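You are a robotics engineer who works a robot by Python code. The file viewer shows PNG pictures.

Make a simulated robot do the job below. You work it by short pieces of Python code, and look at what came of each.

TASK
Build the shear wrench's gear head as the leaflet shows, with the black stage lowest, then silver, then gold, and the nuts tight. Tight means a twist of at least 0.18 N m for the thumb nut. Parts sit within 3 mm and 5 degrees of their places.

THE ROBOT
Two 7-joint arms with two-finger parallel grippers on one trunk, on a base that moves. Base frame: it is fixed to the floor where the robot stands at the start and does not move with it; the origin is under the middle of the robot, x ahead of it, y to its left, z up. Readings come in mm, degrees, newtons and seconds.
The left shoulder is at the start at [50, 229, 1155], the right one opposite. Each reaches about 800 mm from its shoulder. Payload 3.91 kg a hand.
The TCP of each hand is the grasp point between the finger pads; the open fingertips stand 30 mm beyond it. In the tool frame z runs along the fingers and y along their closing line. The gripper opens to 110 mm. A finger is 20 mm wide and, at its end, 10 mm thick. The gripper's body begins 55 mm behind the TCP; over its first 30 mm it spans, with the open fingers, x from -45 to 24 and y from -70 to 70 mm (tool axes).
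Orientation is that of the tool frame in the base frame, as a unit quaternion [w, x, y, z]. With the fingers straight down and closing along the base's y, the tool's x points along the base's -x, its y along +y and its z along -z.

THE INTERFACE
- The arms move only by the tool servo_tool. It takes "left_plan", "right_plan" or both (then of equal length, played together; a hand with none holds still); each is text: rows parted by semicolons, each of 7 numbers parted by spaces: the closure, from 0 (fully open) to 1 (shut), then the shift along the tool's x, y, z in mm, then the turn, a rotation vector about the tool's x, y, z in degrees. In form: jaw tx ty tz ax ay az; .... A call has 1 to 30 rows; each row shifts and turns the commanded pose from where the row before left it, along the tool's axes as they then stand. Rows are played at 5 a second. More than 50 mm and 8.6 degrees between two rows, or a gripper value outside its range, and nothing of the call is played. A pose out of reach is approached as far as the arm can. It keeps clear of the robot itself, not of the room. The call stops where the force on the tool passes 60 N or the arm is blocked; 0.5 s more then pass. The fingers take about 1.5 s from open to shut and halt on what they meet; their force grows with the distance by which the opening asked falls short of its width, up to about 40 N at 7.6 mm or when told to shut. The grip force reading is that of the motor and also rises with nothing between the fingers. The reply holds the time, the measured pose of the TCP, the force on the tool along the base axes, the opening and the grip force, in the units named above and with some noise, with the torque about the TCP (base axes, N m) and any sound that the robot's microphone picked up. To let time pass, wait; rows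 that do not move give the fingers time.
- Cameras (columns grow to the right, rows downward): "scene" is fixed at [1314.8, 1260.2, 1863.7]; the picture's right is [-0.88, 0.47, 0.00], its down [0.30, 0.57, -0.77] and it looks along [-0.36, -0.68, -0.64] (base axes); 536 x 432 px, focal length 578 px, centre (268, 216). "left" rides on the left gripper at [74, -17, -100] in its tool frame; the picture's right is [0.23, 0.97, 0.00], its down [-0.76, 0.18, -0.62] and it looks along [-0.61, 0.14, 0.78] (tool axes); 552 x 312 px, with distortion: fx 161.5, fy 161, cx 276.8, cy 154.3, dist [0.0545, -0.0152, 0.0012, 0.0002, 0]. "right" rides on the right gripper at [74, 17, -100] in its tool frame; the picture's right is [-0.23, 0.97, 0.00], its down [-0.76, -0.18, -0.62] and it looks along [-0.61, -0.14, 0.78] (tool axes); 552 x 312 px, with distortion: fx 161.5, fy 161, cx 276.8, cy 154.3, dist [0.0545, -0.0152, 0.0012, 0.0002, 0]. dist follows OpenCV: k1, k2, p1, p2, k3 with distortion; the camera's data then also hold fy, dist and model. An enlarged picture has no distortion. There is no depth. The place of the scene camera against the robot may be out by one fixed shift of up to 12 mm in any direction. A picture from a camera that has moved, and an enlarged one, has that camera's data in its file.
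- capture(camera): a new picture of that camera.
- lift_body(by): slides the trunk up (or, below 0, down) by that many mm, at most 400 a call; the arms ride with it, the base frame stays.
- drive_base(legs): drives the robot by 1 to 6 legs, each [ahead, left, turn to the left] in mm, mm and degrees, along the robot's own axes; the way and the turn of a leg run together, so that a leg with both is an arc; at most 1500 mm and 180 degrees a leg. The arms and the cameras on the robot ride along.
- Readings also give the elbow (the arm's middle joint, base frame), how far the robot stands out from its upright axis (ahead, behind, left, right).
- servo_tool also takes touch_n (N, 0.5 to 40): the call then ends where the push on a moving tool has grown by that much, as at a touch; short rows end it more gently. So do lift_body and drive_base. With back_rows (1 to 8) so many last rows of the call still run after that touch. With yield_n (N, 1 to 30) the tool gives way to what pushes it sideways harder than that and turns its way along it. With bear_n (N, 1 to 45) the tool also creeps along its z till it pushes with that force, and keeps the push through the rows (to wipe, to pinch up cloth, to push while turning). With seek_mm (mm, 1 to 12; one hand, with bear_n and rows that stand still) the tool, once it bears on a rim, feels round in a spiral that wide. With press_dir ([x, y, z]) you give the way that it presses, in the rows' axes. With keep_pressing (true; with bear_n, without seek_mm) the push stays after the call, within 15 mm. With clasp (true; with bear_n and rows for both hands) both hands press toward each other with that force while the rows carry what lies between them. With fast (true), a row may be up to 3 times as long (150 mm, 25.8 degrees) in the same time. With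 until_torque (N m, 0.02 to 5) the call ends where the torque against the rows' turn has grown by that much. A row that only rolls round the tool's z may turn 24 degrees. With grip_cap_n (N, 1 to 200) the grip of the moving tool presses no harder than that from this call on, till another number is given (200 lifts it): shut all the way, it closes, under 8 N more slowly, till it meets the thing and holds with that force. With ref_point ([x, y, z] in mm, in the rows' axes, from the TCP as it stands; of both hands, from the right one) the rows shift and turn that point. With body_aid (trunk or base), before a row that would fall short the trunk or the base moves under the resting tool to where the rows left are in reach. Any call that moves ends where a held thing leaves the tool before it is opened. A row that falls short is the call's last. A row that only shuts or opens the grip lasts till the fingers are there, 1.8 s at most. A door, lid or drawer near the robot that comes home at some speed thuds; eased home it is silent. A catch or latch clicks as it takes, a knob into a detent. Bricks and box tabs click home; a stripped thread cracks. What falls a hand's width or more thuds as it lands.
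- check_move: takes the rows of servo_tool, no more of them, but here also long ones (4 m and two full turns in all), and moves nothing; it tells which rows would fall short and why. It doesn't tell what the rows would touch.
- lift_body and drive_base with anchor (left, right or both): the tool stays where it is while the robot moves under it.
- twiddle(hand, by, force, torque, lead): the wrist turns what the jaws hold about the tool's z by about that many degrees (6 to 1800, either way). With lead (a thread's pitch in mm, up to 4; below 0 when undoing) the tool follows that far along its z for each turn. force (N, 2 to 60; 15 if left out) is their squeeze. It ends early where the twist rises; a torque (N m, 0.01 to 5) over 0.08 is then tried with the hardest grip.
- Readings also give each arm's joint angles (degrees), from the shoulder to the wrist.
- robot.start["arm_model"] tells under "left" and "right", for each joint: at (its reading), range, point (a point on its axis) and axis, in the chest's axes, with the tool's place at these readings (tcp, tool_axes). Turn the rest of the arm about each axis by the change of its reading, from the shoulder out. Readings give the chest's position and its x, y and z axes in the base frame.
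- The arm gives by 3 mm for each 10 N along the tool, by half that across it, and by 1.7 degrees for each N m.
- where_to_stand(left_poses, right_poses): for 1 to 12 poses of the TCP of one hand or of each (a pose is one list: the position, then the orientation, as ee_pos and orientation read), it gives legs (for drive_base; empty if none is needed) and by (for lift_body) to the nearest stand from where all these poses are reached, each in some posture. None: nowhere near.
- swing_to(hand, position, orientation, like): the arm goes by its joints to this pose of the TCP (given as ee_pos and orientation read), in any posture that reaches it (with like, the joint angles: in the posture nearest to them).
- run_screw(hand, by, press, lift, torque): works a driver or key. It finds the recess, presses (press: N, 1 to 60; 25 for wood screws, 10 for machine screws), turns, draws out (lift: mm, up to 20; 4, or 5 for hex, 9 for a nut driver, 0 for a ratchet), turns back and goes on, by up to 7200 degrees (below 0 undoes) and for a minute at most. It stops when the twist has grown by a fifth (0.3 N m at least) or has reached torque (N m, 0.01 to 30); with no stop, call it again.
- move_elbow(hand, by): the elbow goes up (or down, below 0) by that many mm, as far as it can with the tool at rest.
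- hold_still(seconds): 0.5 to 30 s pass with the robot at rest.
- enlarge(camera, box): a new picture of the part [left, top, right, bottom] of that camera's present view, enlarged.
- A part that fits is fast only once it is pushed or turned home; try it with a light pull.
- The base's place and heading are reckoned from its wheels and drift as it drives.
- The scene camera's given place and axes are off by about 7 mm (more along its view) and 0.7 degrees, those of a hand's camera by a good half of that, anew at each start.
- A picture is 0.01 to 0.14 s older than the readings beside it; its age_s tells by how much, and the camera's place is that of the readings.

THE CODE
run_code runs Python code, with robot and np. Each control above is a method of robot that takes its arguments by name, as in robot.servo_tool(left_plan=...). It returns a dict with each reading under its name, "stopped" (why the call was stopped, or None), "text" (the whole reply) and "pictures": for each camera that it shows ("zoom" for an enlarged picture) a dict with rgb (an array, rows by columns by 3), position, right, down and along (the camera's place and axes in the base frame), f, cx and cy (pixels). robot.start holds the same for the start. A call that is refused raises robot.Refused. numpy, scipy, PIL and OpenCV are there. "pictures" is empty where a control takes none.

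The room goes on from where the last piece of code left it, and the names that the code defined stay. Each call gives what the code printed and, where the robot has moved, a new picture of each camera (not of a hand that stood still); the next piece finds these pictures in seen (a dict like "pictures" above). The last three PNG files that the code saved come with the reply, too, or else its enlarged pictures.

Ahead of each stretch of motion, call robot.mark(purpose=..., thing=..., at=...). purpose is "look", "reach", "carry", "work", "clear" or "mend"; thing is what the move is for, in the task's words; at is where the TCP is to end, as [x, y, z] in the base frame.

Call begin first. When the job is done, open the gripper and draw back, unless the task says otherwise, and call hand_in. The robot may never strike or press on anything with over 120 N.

Request:
begin()

```text
The code runs in /workdir/runs/start0.
clock: 0.0
left_ee_pos: [362.0, 350.0, 1097.9]
left_orientation: [0.0, -0.001, 1.0, 0.0]
left_contact_force: [-0.9, 0.1, -0.2]
left_moment: [0.0, -0.01, 0.0]
left_gripper_width: 110.0
left_finger_force: 0.0
left_joint angles: [-14.9, 115.9, 26.8, 115.4, 116.8, -88.0, 34.4]
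left_elbow: [103.2, 504.2, 1289.1]
right_ee_pos: [350.7, -17.7, 1187.1]
right_orientation: [-0.001, 0.0, 1.0, 0.001]
right_contact_force: [0.2, -0.3, 1.2]
right_moment: [0.01, 0.0, 0.01]
right_gripper_width: 110.1
right_finger_force: 0.1
right_joint angles: [110.4, 16.1, -71.2, 98.1, -65.7, 110.0, -90.3]
right_elbow: [333.5, -299.1, 1267.5]
trunk travel left (down, up): [-375.0, 128.0]
robot x, y, heading: [2.4, 0.7, 0.1]
stands out: [409.0, 295.0, 577.0, 358.0]
chest position: [1.1, -0.0, 1154.6]
chest axes: [[1.0, 0.0, 0.0], [0.0, 1.0, 0.0], [0.0, 0.0, 1.0]]
at 0 s; pictures: scene, right, left
```

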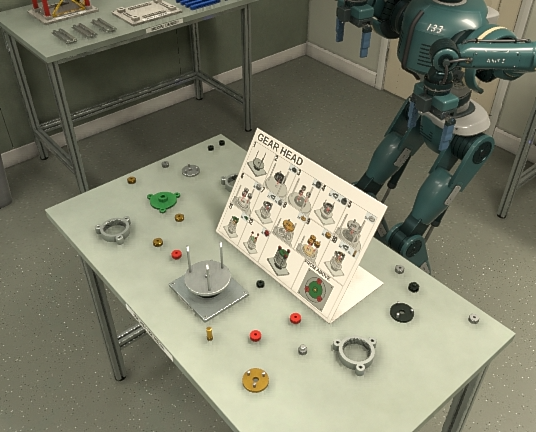

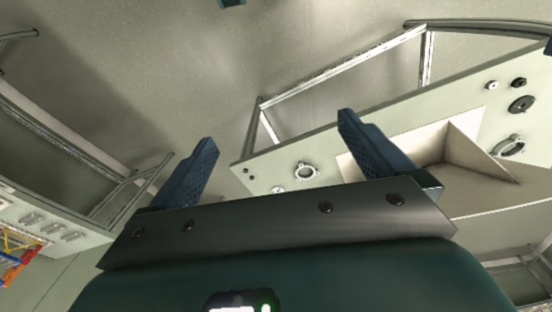

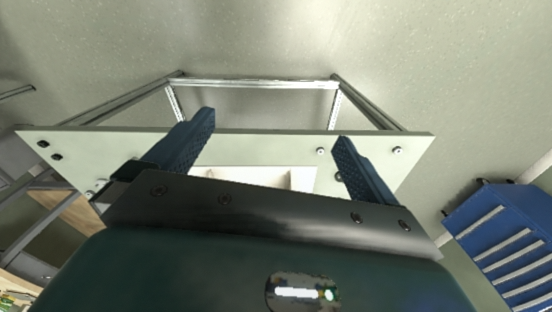

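```python
from PIL import Image
import os
print(robot.start.keys())
print(robot.start['arm_model'])
def zoom(cam, box, name=None):
    r = robot.enlarge(camera=cam, box=box)
    p = r['pictures']['zoom']
    if name: Image.fromarray(p['rgb']).save(name)
    return p
p=zoom('scene',[210,120,390,330],'a.png')
print(p['rgb'].shape, {k:v for k,v in p.items() if k!='rgb'})
p=zoom('scene',[40,125,270,310],'b.png')
p=zoom('scene',[160,230,520,420],'c.png')
```

```text
dict_keys(['stopped', 'text', 'clock', 'left_ee_pos', 'left_orientation', 'left_contact_force', 'left_moment', 'left_gripper_width', 'left_finger_force', 'left_joint angles', 'left_elbow', 'right_ee_pos', 'right_orientation', 'right_contact_force', 'right_moment', 'right_gripper_width', 'right_finger_force', 'right_joint angles', 'right_elbow', 'trunk travel left (down, up)', 'robot x, y, heading', 'stands out', 'chest position', 'chest axes', 'pictures', 'arm_model'])
{'left': {'at': [-14.91, 115.9, 26.76, 115.41, 116.78, -87.96, 34.41], 'range': [[-66.0, 170.0], [-23.0, 147.0], [-147.0, 147.0], [2.0, 144.0], [-164.0, 164.0], [-115.0, 115.0], [-172.0, 172.0]], 'point': [[50.0, 164.6, 0.0], [50.0, 229.0, 0.0], [60.5, 312.7, 39.3], [104.2, 503.9, 134.1], [193.8, 464.4, 139.7], [362.1, 349.4, 132.5], [362.1, 349.4, 77.5]], 'axis': [[0.0, -1.0, 0.0], [0.9663, 0.0, -0.2574], [-0.1124, -0.8995, -0.4221], [0.2283, 0.39, -0.892], [-0.8253, 0.5636, 0.0352], [-0.5639, -0.8258, -0.0004], [-0.0005, -0.0001, 1.0]], 'slides': [False, False, False, False, False, False, False], 'tcp': [362.2, 349.4, -57.5], 'tool_axes': [[-1.0, -0.0014, -0.0005], [-0.0014, 1.0, 0.0001], [0.0005, 0.0001, -1.0]]}, 'right': {'at': [110.44, 16.12, -71.21, 98.09, -65.65, 109.95, -90.33], 'range': [[-66.0, 170.0], [-23.0, 147.0], [-147.0, 147.0], [2.0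, 144.0], [-164.0, 164.0], [-115.0, 115.0], [-172.0, 172.0]], 'point': [[50.0, -164.6, 0.0], [50.0, -229.0, 0.0], [133.7, -254.8, 31.2], [331.7, -296.9, 111.9], [350.5, -209.6, 152.5], [351.7, -18.0, 222.4], [351.7, -17.9, 167.4]], 'axis': [[0.0, -1.0, 0.0], [0.3493, 0.0, -0.937], [0.9002, -0.2777, 0.3356], [-0.4145, -0.3094, 0.8558], [0.0058, 0.9395, 0.3425], [-1.0, 0.0063, -0.0003], [0.0003, 0.0013, -1.0]], 'slides': [False, False, False, False, False, False, False], 'tcp': [351.7, -17.7, 32.4], 'tool_axes': [[-1.0, 0.0005, -0.0003], [0.0004, 1.0, 0.0013], [0.0003, 0.0013, -1.0]]}}
(432, 536, 3) {'position': array([1314.8, 1260.2, 1863.7]), 'right': array([-0.8811,  0.473 ,  0.    ]), 'down': array([ 0.304 ,  0.5662, -0.7662]), 'along': array([-0.3624, -0.6751, -0.6426]), 'f': 1188.8, 'cx': 202.2, 'cy': 197.5, 'age_s': 0.098}
at 0 s; pictures: a.png, b.png, c.png
```

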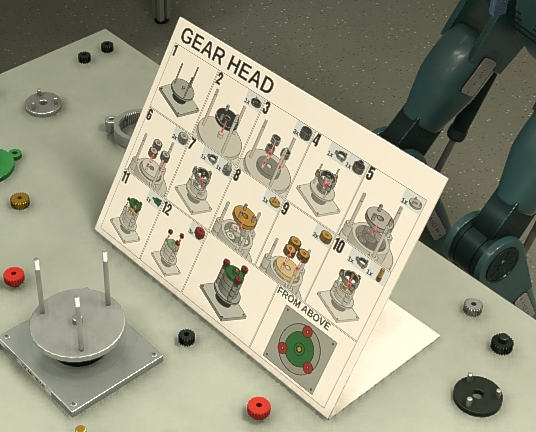

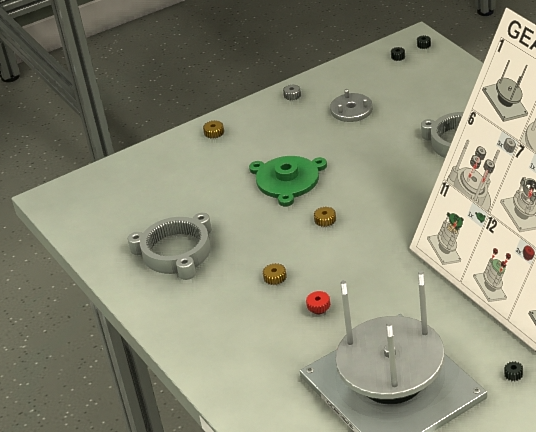

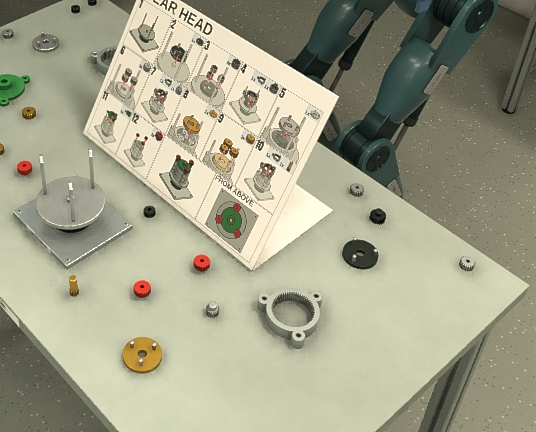

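```python
import cv2
def mosaic(cam, box, s=6):
    l,t,r,b = box
    W,H = 536,432
    tw,th = 89,72
    out = np.zeros((int((b-t)*s),int((r-l)*s),3),np.uint8)
    return out
# test a tile
p=zoom('scene',[235,140,324,212]); print({k:v for k,v in p.items() if k!='rgb'})
Image.fromarray(p['rgb']).resize((1072,864),Image.LANCZOS).save('a.png')
p=zoom('scene',[300,170,389,242])
Image.fromarray(p['rgb']).resize((1072,864),Image.LANCZOS).save('b.png')
p=zoom('scene',[215,185,304,257])
Image.fromarray(p['rgb']).resize((1072,864),Image.LANCZOS).save('c.png')
```

```text
{'position': array([1314.8, 1260.2, 1863.7]), 'right': array([-0.8811,  0.473 ,  0.    ]), 'down': array([ 0.304 ,  0.5662, -0.7662]), 'along': array([-0.3624, -0.6751, -0.6426]), 'f': 3467.4, 'cx': 199.0, 'cy': 456.0, 'age_s': 0.098}
at 0 s; pictures: a.png, b.png, c.png
```

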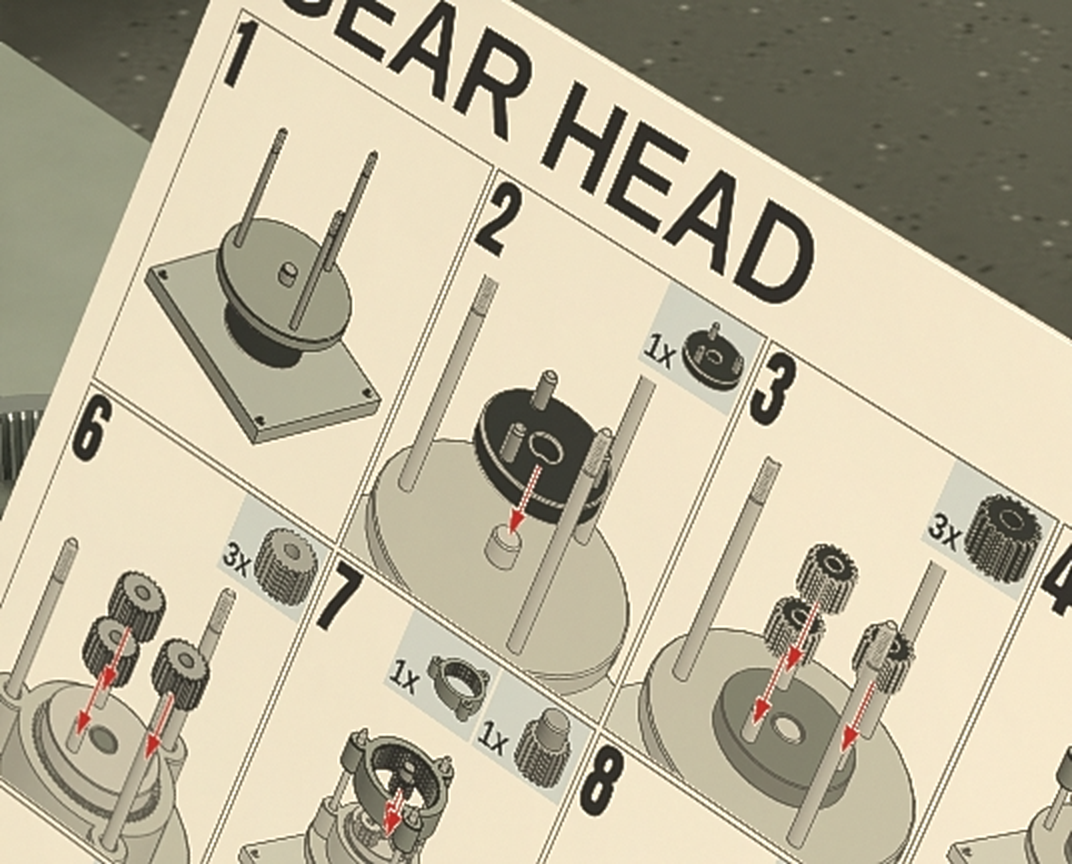

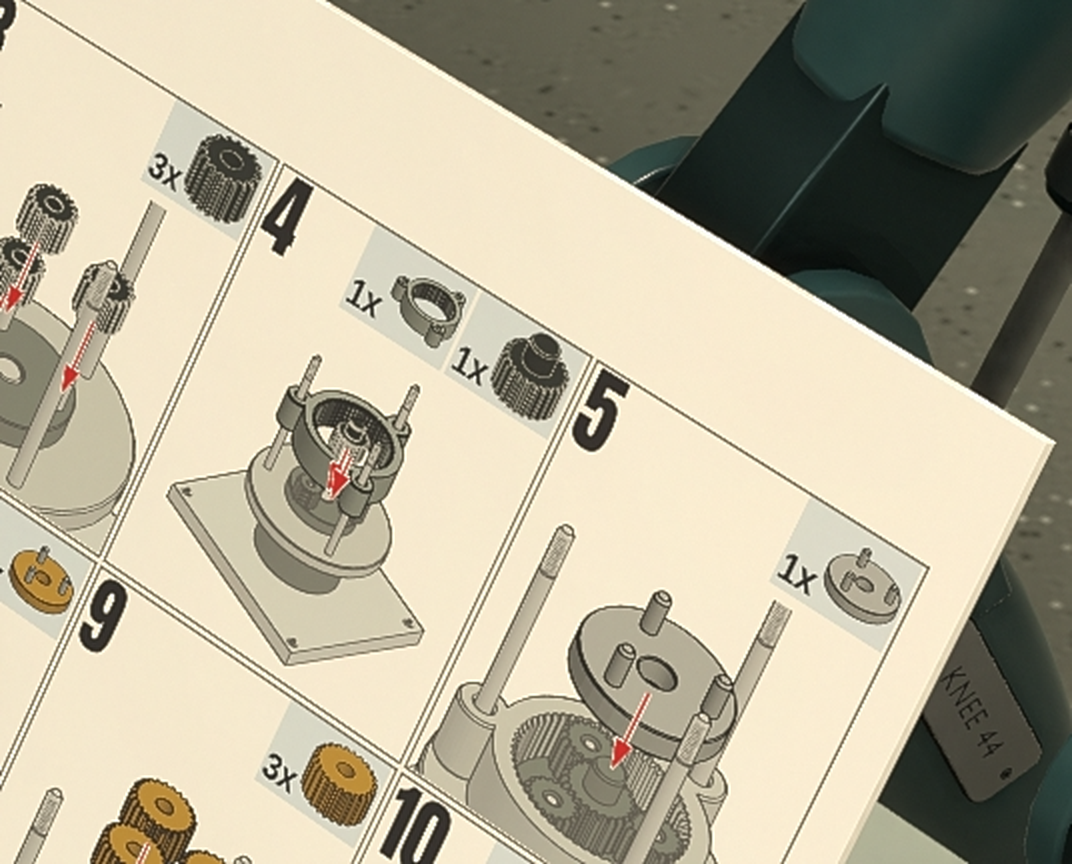

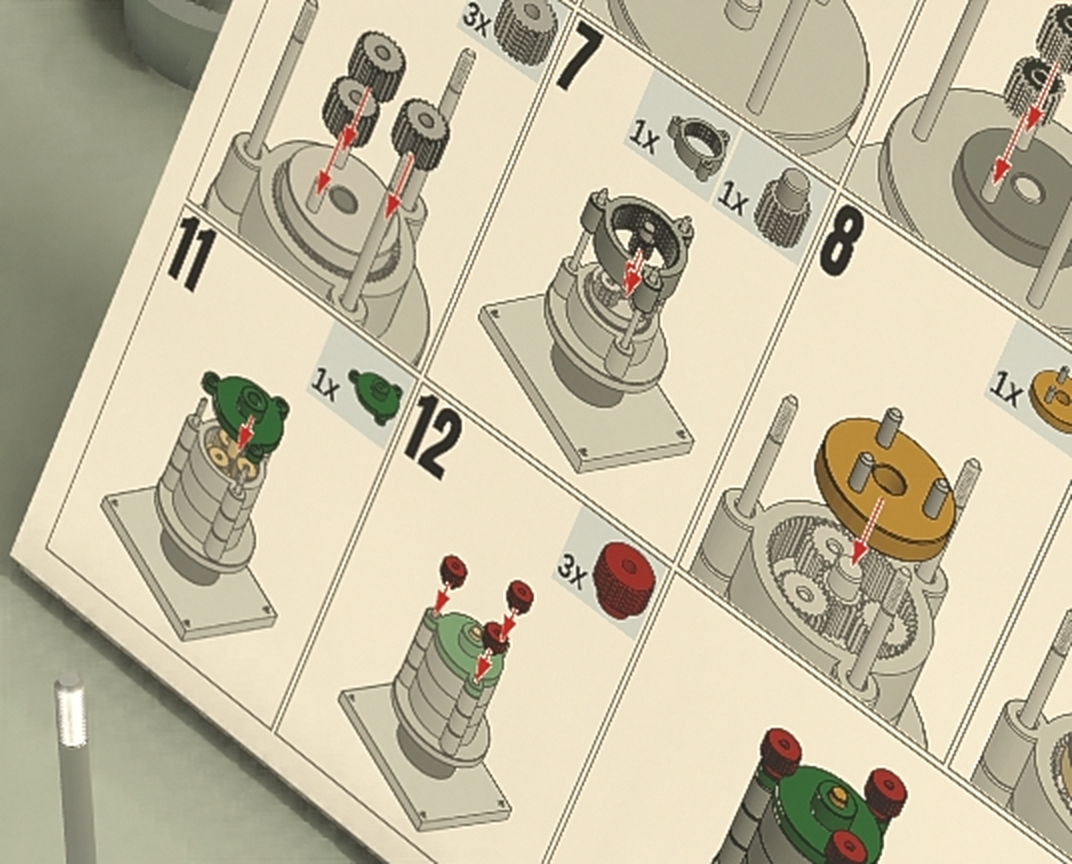

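```python
def zs(box,name,cam='scene',k=2):
    p=zoom(cam,box)
    h,w=p['rgb'].shape[:2]
    Image.fromarray(p['rgb']).resize((w*k,h*k),Image.LANCZOS).save(name)
    return p
p=zs([275,210,364,282],'a.png')
p=zs([260,245,349,317],'b.png')
p=zs([163,240,252,322],'c.png')
```

```text
at 0 s; pictures: a.png, b.png, c.png
```

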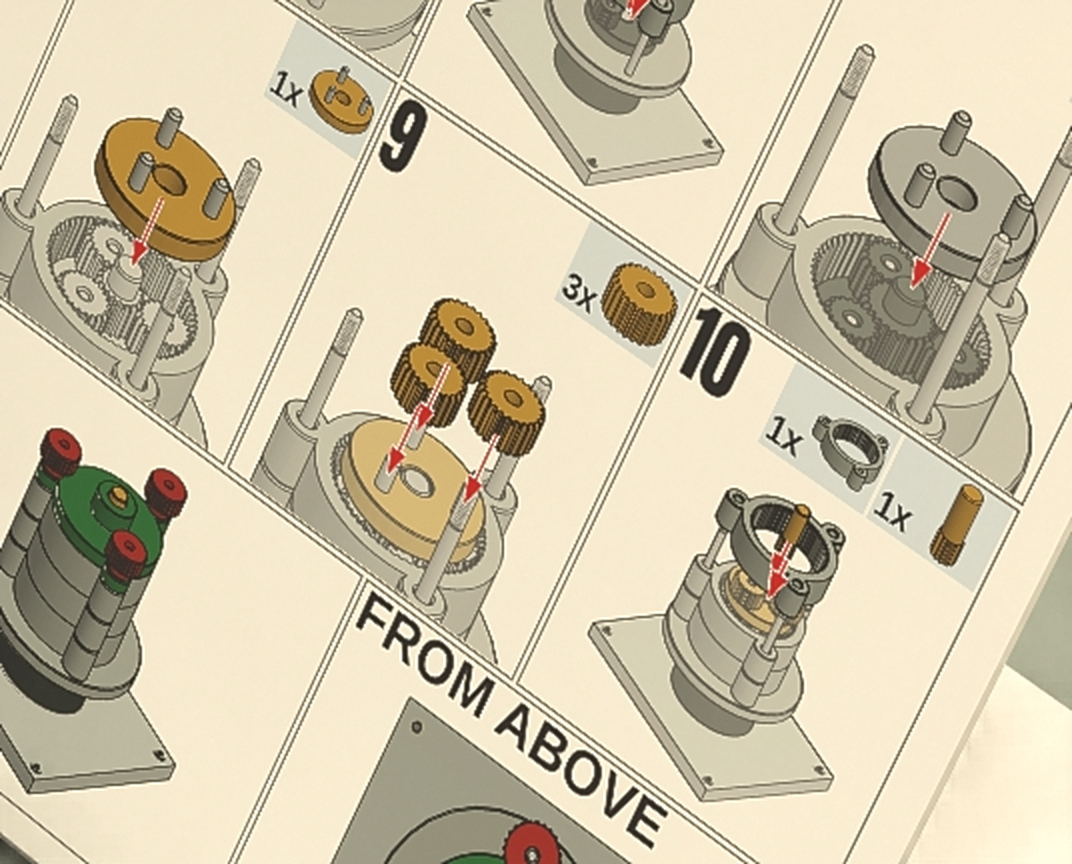

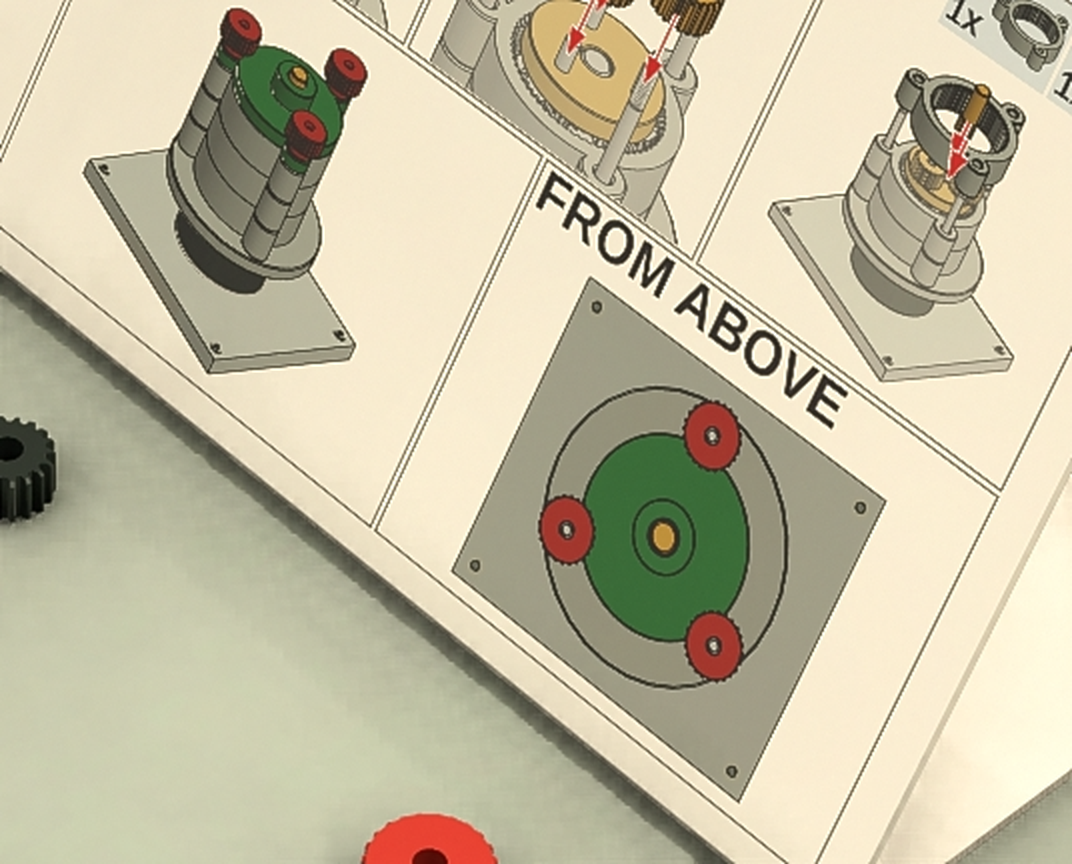

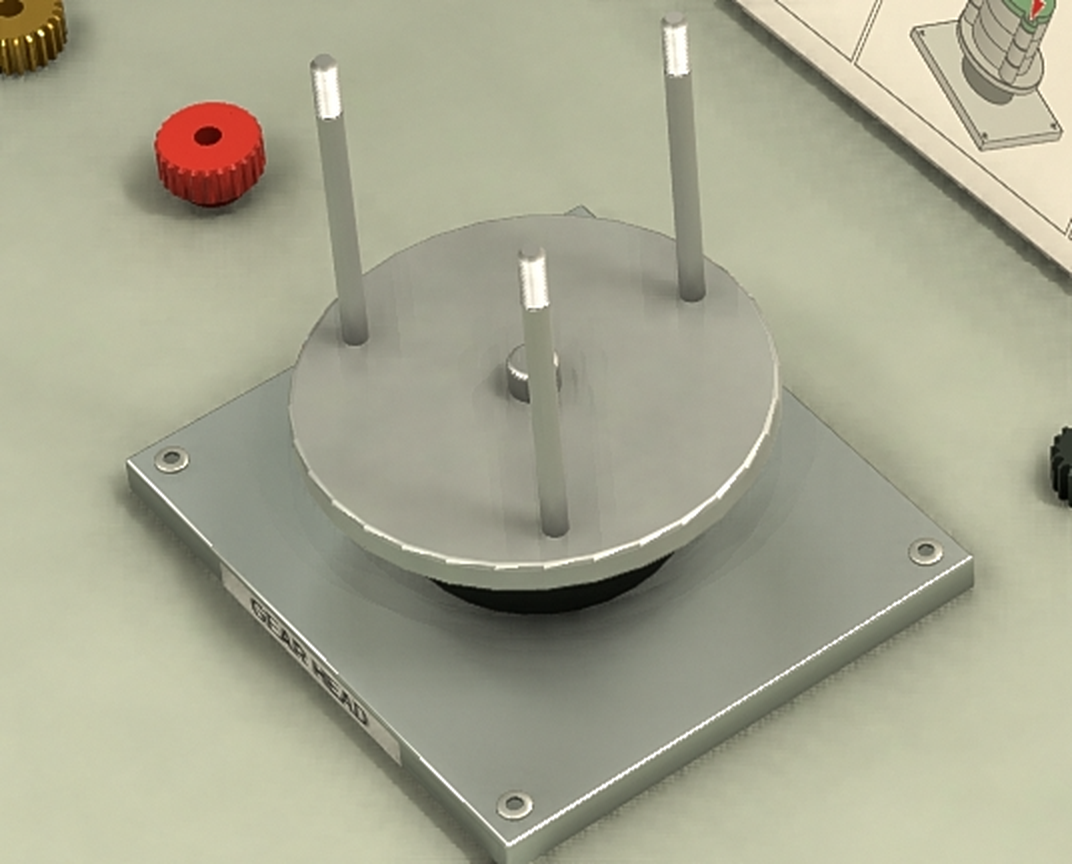

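```python
p=zs([120,130,209,202],'a.png')
p=zs([90,185,190,265],'b.png')
p=zs([190,130,260,200],'c.png')
```

```text
at 0 s; pictures: a.png, b.png, c.png
```

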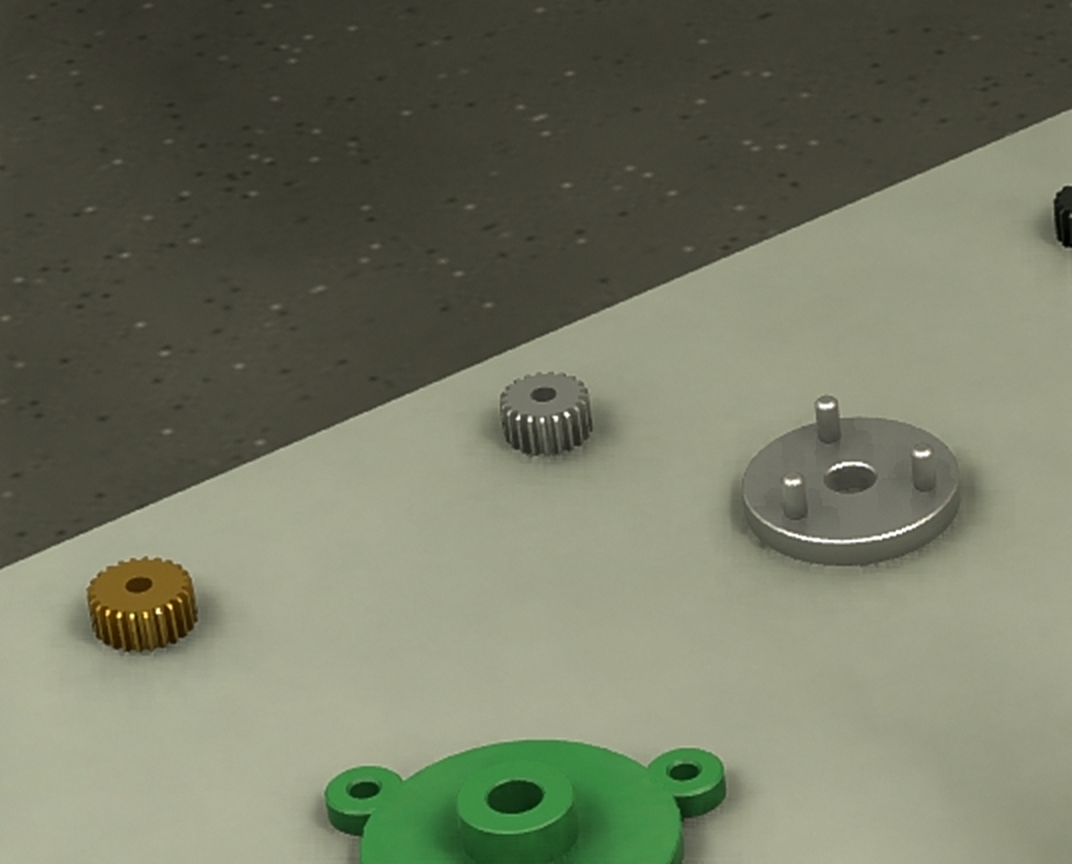

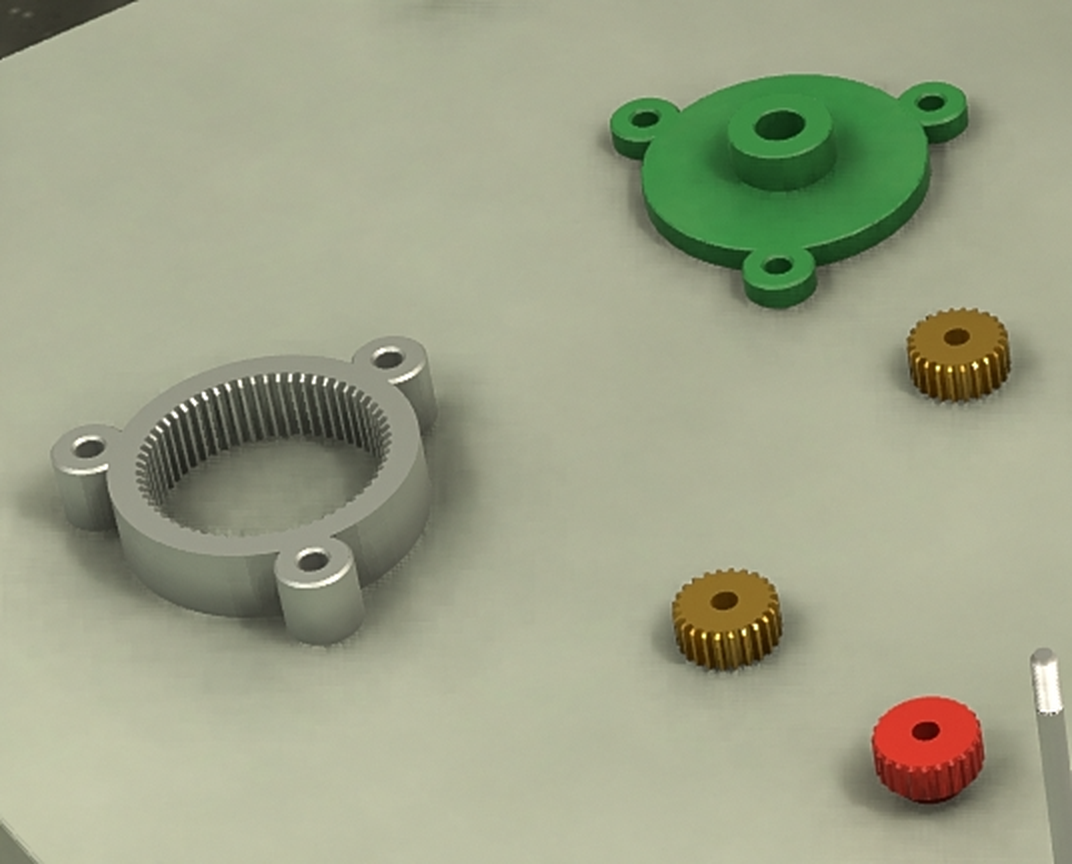

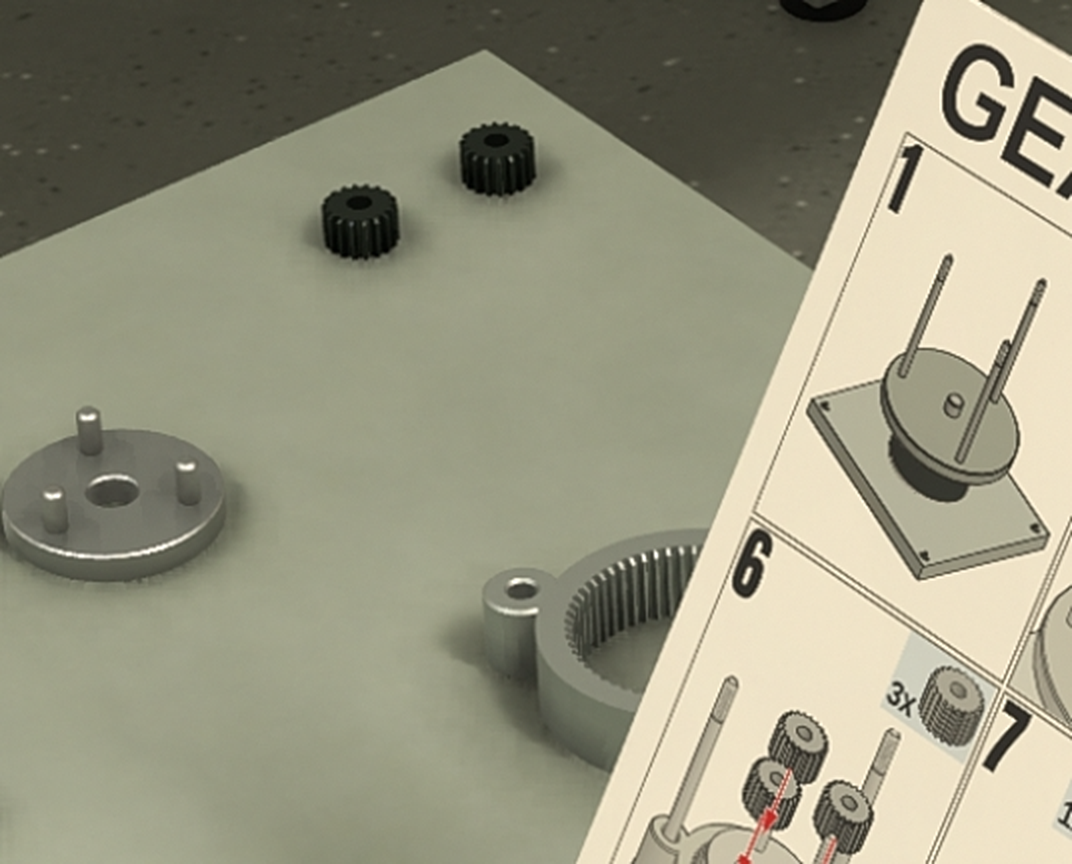

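```python
p=zs([195,315,295,396],'a.png')
p=zs([285,305,385,386],'b.png')
p=zs([385,255,485,336],'c.png')
```

```text
at 0 s; pictures: a.png, b.png, c.png
```

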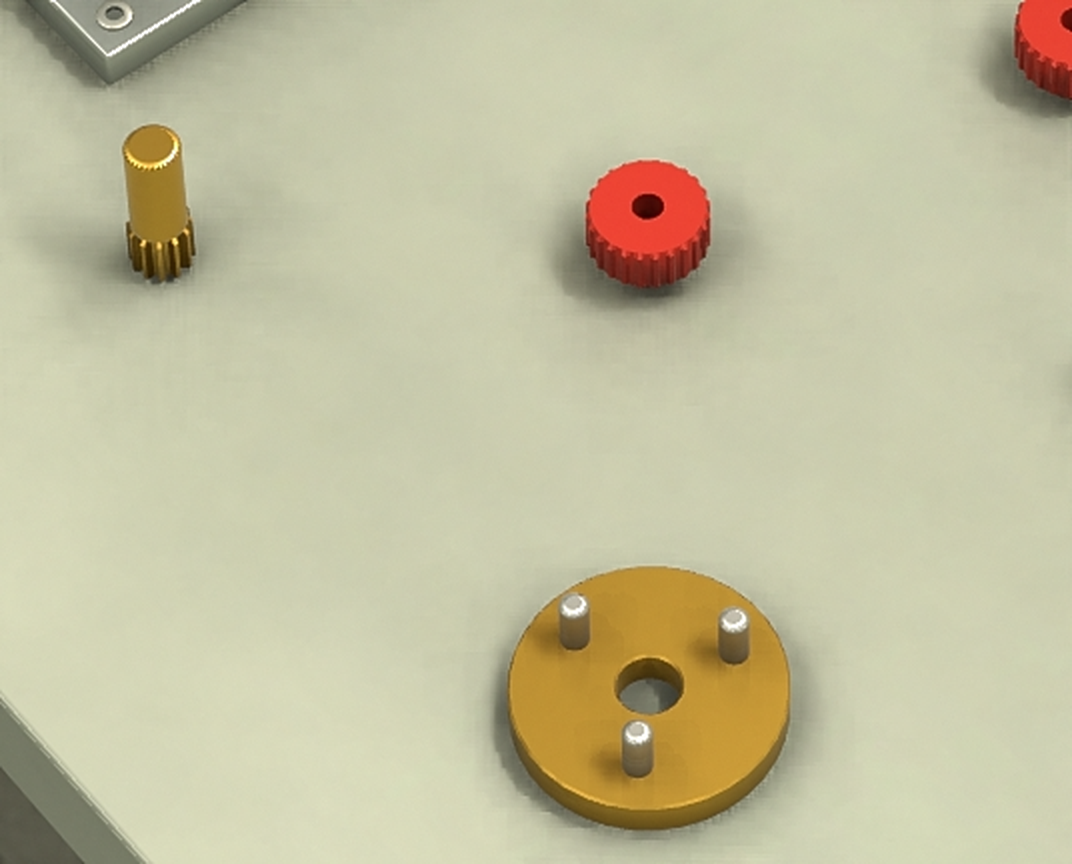

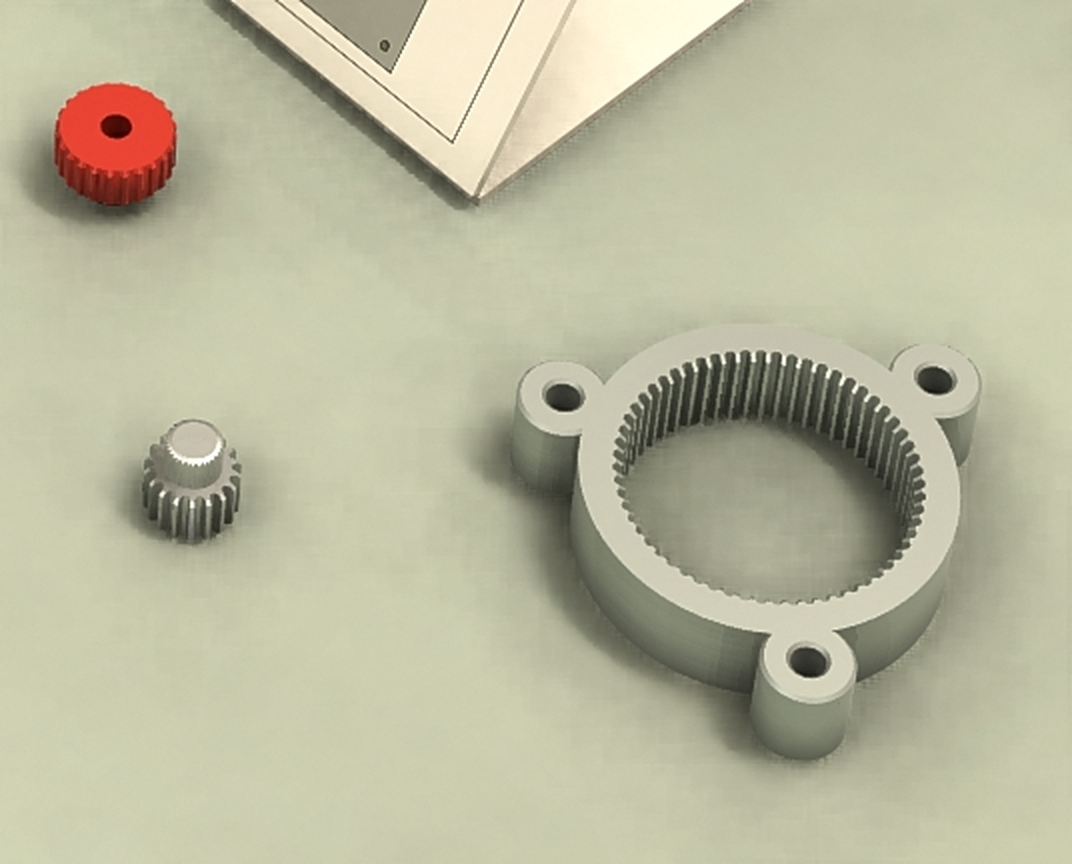

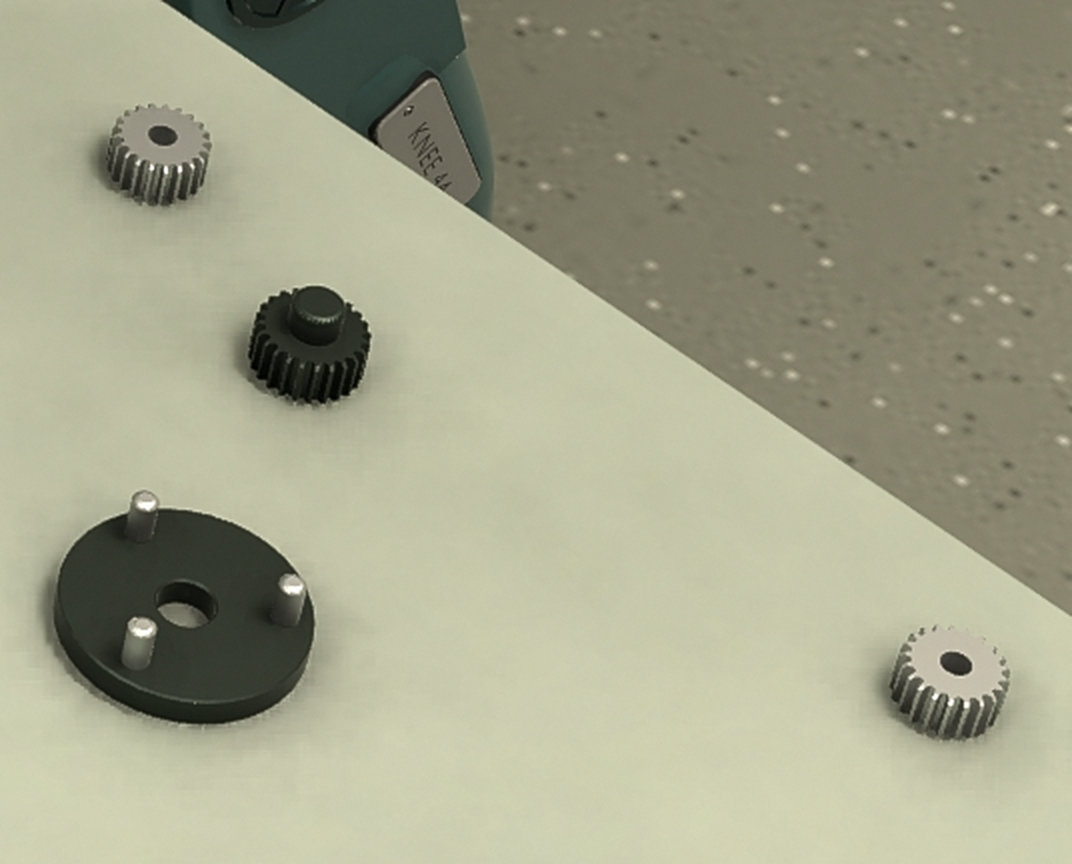

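```python
for c in ['left','right']:
    print(c,{k:v for k,v in robot.start['pictures'][c].items() if k!='rgb'})
pR1=zs([460,60,552,180],'a.png','right')
print(pR1['rgb'].shape,{k:v for k,v in pR1.items() if k!='rgb'})
pR2=zs([225,140,345,208],'b.png','right')
print(pR2['rgb'].shape,{k:v for k,v in pR2.items() if k!='rgb'})
pL1=zs([300,120,440,199],'c.png','left')
print(pL1['rgb'].shape,{k:v for k,v in pL1.items() if k!='rgb'})
```

```text
left {'position': array([ 290.2,  334. , 1198. ]), 'right': array([-2.288e-01,  9.734e-01, -5.000e-04]), 'down': array([0.7608, 0.1792, 0.6238]), 'along': array([ 0.6073,  0.1424, -0.7817]), 'f': 161.5, 'cx': 276.8, 'cy': 154.3, 'fy': 161.0, 'dist': array([ 0.0545, -0.0152,  0.0012,  0.0002,  0.    ]), 'model': 'radial', 'age_s': 0.07}
right {'position': array([ 2.7840e+02, -4.0000e-01,  1.2881e+03]), 'right': array([2.266e-01, 9.739e-01, 2.000e-04]), 'down': array([ 0.7614, -0.1773,  0.6235]), 'along': array([ 0.6073, -0.1412, -0.7819]), 'f': 161.5, 'cx': 276.8, 'cy': 154.3, 'fy': 161.0, 'dist': array([ 0.0545, -0.0152,  0.0012,  0.0002,  0.    ]), 'model': 'radial', 'age_s': 0.091}
(315, 552, 3) {'position': array([ 2.7840e+02, -4.0000e-01,  1.2881e+03]), 'right': array([2.266e-01, 9.739e-01, 2.000e-04]), 'down': array([ 0.7614, -0.1773,  0.6235]), 'along': array([ 0.6073, -0.1412, -0.7819]), 'f': 431.5, 'cx': -297.4, 'cy': 249.0, 'age_s': 0.091}
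(315, 552, 3) {'position': array([ 2.7840e+02, -4.0000e-01,  1.2881e+03]), 'right': array([2.266e-01, 9.739e-01, 2.000e-04]), 'down': array([ 0.7614, -0.1773,  0.6235]), 'along': array([ 0.6073, -0.1412, -0.7819]), 'f': 748.6, 'cx': 238.8, 'cy': 66.3, 'age_s': 0.091}
(315, 552, 3) {'position': array([ 290.2,  334. , 1198. ]), 'right': array([-2.288e-01,  9.734e-01, -5.000e-04]), 'down': array([0.7608, 0.1792, 0.6238]), 'along': array([ 0.6073,  0.1424, -0.7817]), 'f': 644.5, 'cx': -83.8, 'cy': 136.7, 'age_s': 0.07}
at 0 s; pictures: a.png, b.png, c.png
```

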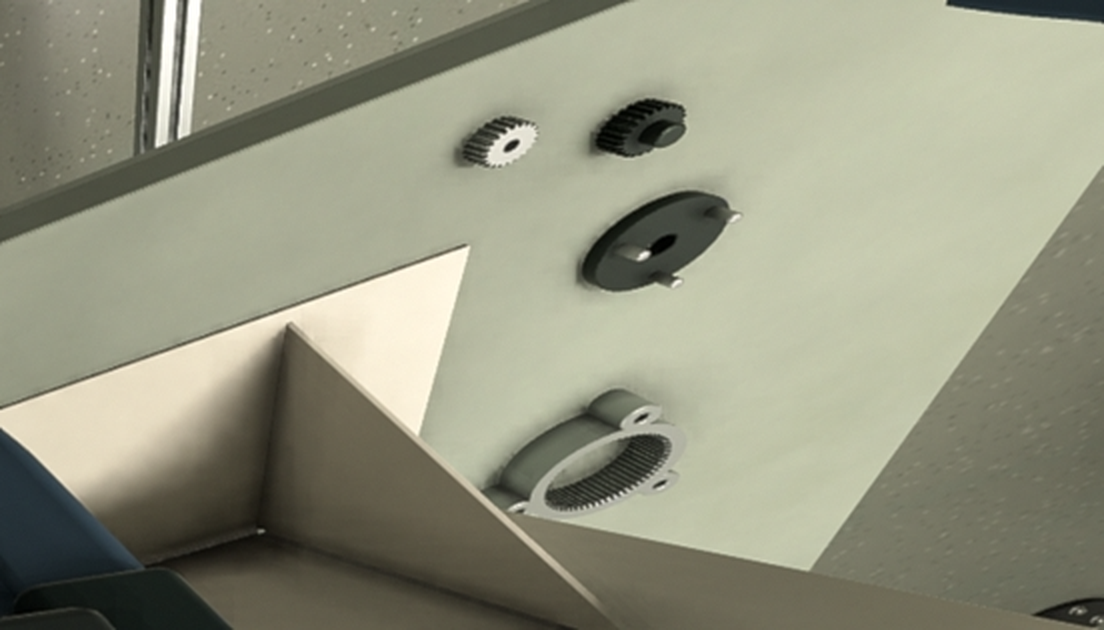

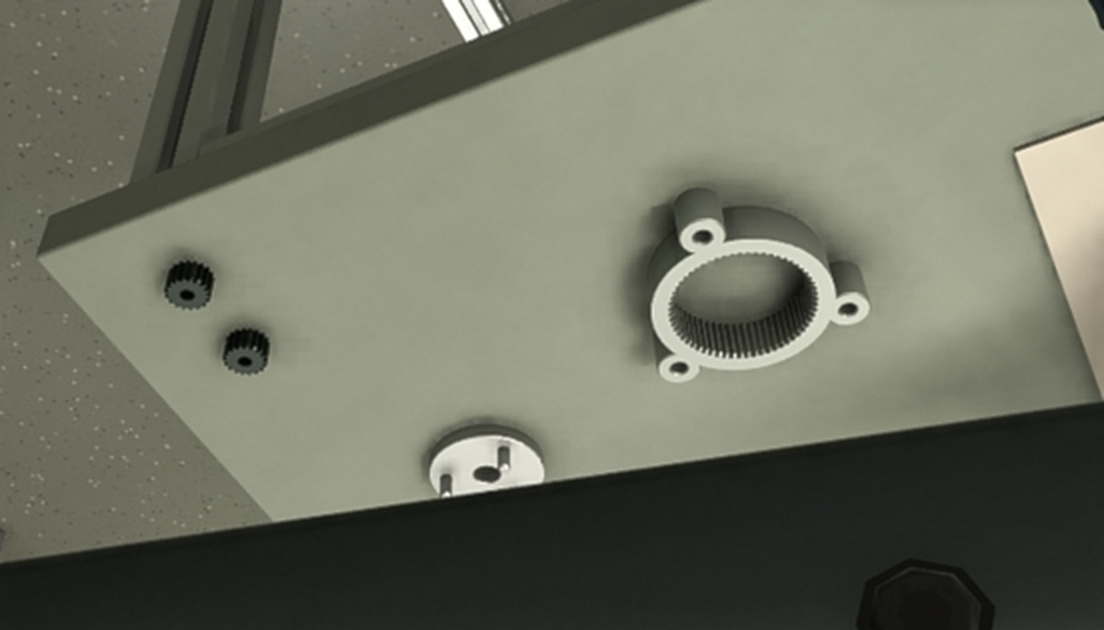

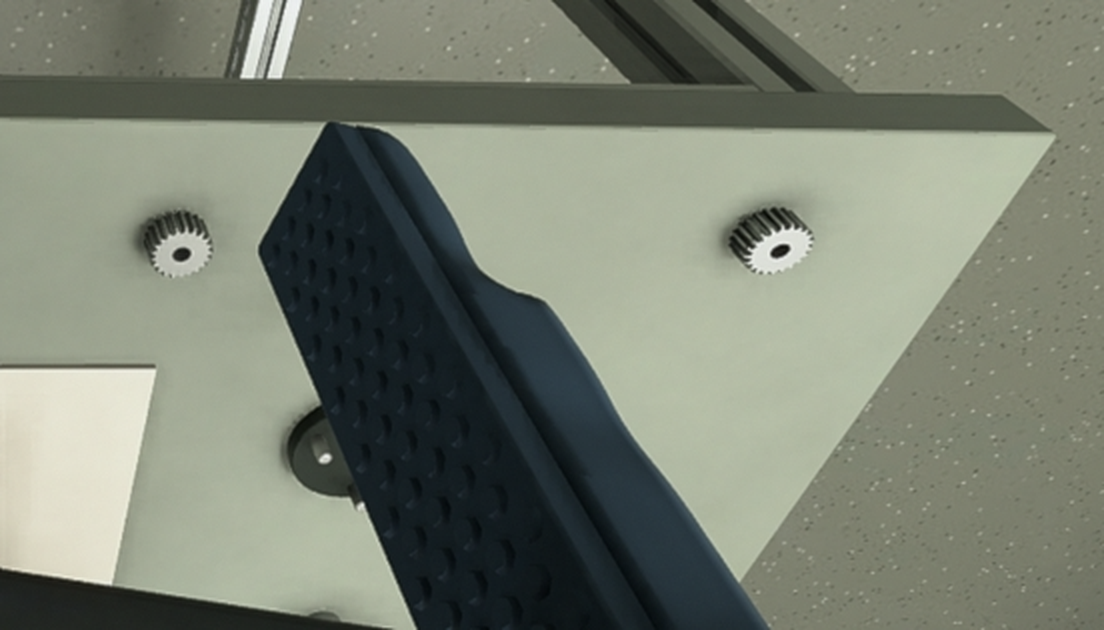

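```python
def ray(p,u,v,k=2):
    d = p['along']+p['right']*((u/k-p['cx'])/p['f'])+p['down']*((v/k-p['cy'])/p['f'])
    return np.array(p['position'],float), d/np.linalg.norm(d)
def tri(rays):
    A=np.zeros((3,3));b=np.zeros(3)
    for o,d in rays:
        M=np.eye(3)-np.outer(d,d);A+=M;b+=M@o
    X=np.linalg.solve(A,b)
    return X,[round(float(np.linalg.norm((np.eye(3)-np.outer(d,d))@(X-o))),1) for o,d in rays]
def onz(r,z):
    o,d=r; return o+d*(z-o[2])/d[2]
def proj(p,X,k=2):
    d=np.asarray(X,float)-p['position']
    z=d@p['along']
    return np.stack([(p['cx']+p['f']*(d@p['right'])/z)*k,(p['cy']+p['f']*(d@p['down'])/z)*k],-1)
np.set_printoptions(precision=2,suppress=True,linewidth=150)
S={}
for n,b in dict(A=[120,130,209,202],B=[90,185,190,265],C=[190,130,260,200],D=[195,315,295,396],E=[285,305,385,386],F=[385,255,485,336],G=[163,240,252,322]).items():
    S[n]=zoom('scene',b)
print('silver pl 1',tri([ray(S['F'],162,135),ray(pR1,512,146),ray(pL1,182,254)]))
print('silver pl 1',tri([ray(S['F'],162,135),ray(pL1,182,254)]))
print('silver pl 2',tri([ray(S['F'],955,663),ray(pL1,780,251)]))
print('black pl 1',tri([ray(S['C'],496,140),ray(pR2,187,295)]))
print('black pl 2',tri([ray(S['C'],359,203),ray(pR2,245,361)]))
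print('corner',tri([ray(S['C'],485,49),ray(pR2,38,256)]))
print('silver carrier',tri([ray(S['C'],112,490),ray(pR2,486,474)]))
print('ring lug',tri([ray(S['C'],521,589),ray(pR2,679,368)]))
```

```text
silver pl 1 (array([536.43, 516.12, 835.14]), [3.9, 1.1, 3.3])
silver pl 1 (array([537.12, 516.3 , 835.64]), [3.6, 3.6])
silver pl 2 (array([486.53, 722.47, 835.43]), [2.7, 2.7])
black pl 1 (array([ 688.81, -223.13,  836.07]), [1.7, 1.7])
black pl 2 (array([ 733.14, -212.29,  836.14]), [1.7, 1.7])
corner (array([ 664.55, -283.81,  823.19]), [2.2, 2.2])
silver carrier (array([ 837.72, -127.4 ,  832.54]), [1.9, 1.9])
ring lug (array([771.86, -26.44, 844.59]), [1.9, 1.9])
at 0 s; pictures: 024_zoom.png, 025_zoom.png, 026_zoom.png
```

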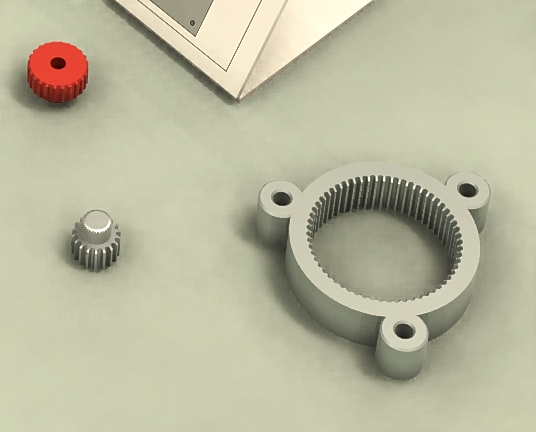

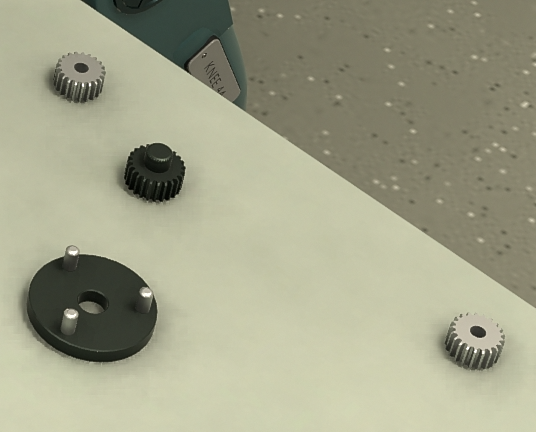

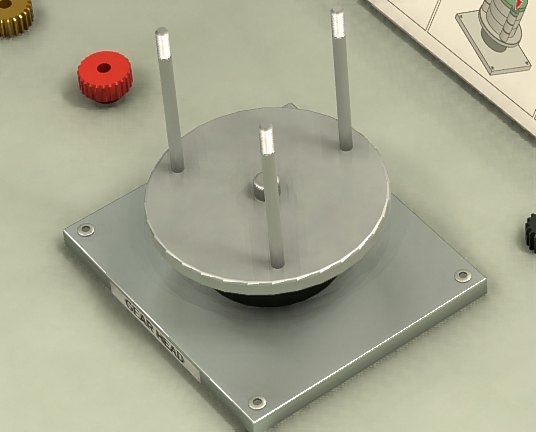

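```python
ZT=823.0
sc=robot.start['pictures']['scene']
def R0(u,v): return ray(sc,u,v,1)
for n,(u,v) in dict(c1=(221,134.5),c2=(45.5,209.5),c3=(515,336),e1=(225,432),e2=(436,432),l1=(215,231),l2=(331,322),l3=(383,287)).items():
    print(n,onz(R0(u,v),ZT))
parts0={}
def P(n,key,u,v,h): 
    parts0[n]=onz(ray(S[key],u,v),ZT+h); print(n,parts0[n])
P('bp1','C',496,140,12);P('bp2','C',359,203,12)
P('sp1','F',162,135,12);P('sp2','F',955,663,12);P('sp3','A',544,394,12)
P('gp1','A',139,584,12);P('gp2','B',956,336,12);P('gp3','B',724,600,12)
P('bc','F',186,604,8);P('sc','A',851,477,8);P('gc','D',650,686,8)
P('bs','F',318,304,22);P('ss','E',194,439,22);P('gs','D',153,146,40)
P('cover','B',780,124,20)
P('n1','B',926,731,18);P('n2','D',648,206,18);P('n3','E',116,126,18)
for key,pts in [('B',[(88,447),(388,358),(312,559)]),('E',[(563,397),(934,379),(808,661)])]:
    X=np.array([onz(ray(S[key],*q),ZT+22) for q in pts]);print('ring',X.mean(0),np.linalg.norm(X-X.mean(0),axis=1))
print('bp3',onz(R0(260.3,282.3),ZT+12))
for q in [(128,462),(972,558),(510,846)]: print('plate',onz(ray(S['G'],*q),ZT+10))
for z in [860,865,870,875]:
    X=np.array([onz(ray(S['G'],*q),z) for q in [(355,338),(692,293),(555,528)]]);print(z,X.mean(0),np.linalg.norm(X-X.mean(0),axis=1))
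```

```text
c1 [ 665.29 -284.5   823.  ]
c2 [1271.16 -157.39  823.  ]
c3 [437.45 798.9  823.  ]
e1 [1109.55  701.56  823.  ]
e2 [749.16 895.03 823.  ]
l1 [884.84 154.63 823.  ]
l2 [779.67 569.6  823.  ]
l3 [607.96 537.79 823.  ]
bp1 [ 688.15 -227.32  835.  ]
bp2 [ 732.5  -216.67  835.  ]
sp1 [538.82 513.01 835.  ]
sp2 [488.75 720.97 835.  ]
sp3 [ 894.8  -198.69  835.  ]
gp1 [1013.36 -168.06  835.  ]
gp2 [951.52  63.24 835.  ]
gp3 [1039.08  130.89  835.  ]
bc [621.27 627.23 831.  ]
sc [ 836.99 -132.01  831.  ]
gc [1005.03  628.92  831.  ]
bs [548.98 579.76 845.  ]
ss [880.93 611.65 845.  ]
gs [1045.3   485.79  863.  ]
cover [963.23 -32.3  843.  ]
n1 [1014.13  204.3   841.  ]
n2 [955.22 531.78 841.  ]
n3 [851.75 530.71 841.  ]
ring [1124.7    35.68  845.  ] [44.42 44.27 44.23]
ring [783.76 674.34 845.  ] [44.17 44.15 44.21]
bp3 [870.11 392.12 835.  ]
plate [1067.95  289.59  833.  ]
plate [909.54 408.44 833.  ]
plate [1035.57  435.95  833.  ]
860 [984.19 336.08 860.  ] [44.9  45.08 44.91]
865 [985.84 340.69 865.  ] [44.68 44.85 44.69]
870 [987.48 345.29 870.  ] [44.46 44.63 44.46]
875 [989.13 349.89 875.  ] [44.23 44.41 44.24]
at 0 s; pictures: none, as the robot has not moved
```

```python
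p=zs([320,0,536,290],'a.png')
Image.fromarray(robot.start['pictures']['right']['rgb']).resize((1380,780),Image.LANCZOS).save('b.png')
Image.fromarray(robot.start['pictures']['left']['rgb']).resize((1380,780),Image.LANCZOS).save('c.png')
q=[0,0,1,0]
for poses in ([[988,347,910]+q],[[621,627,853]+q],[[688,-227,853]+q]):
    for h in ['left_poses','right_poses']:
        r=robot.where_to_stand(**{h:poses}); print(h,poses,r.get('text'))
```

```text
left_poses [[988, 347, 910, 0, 0, 1, 0]] legs: [[225.0, 225.0, 0.0], [0.0, 0.0, -60.0]]
by: 0.0
right_poses [[988, 347, 910, 0, 0, 1, 0]] legs: [[225.0, 300.0, 0.0], [0.0, 0.0, 60.0]]
by: 0.0
left_poses [[621, 627, 853, 0, 0, 1, 0]] legs: [[225.0, 75.0, 0.0]]
by: 0.0
right_poses [[621, 627, 853, 0, 0, 1, 0]] legs: [[150.0, 525.0, 0.0], [0.0, 0.0, 15.0]]
by: 0.0
left_poses [[688, -227, 853, 0, 0, 1, 0]] legs: [[225.0, -225.0, 0.0]]
by: 0.0
right_poses [[688, -227, 853, 0, 0, 1, 0]] legs: [[150.0, 0.0, 0.0]]
by: -100.0
at 0 s; pictures: scene, a.png, b.png, c.png
```

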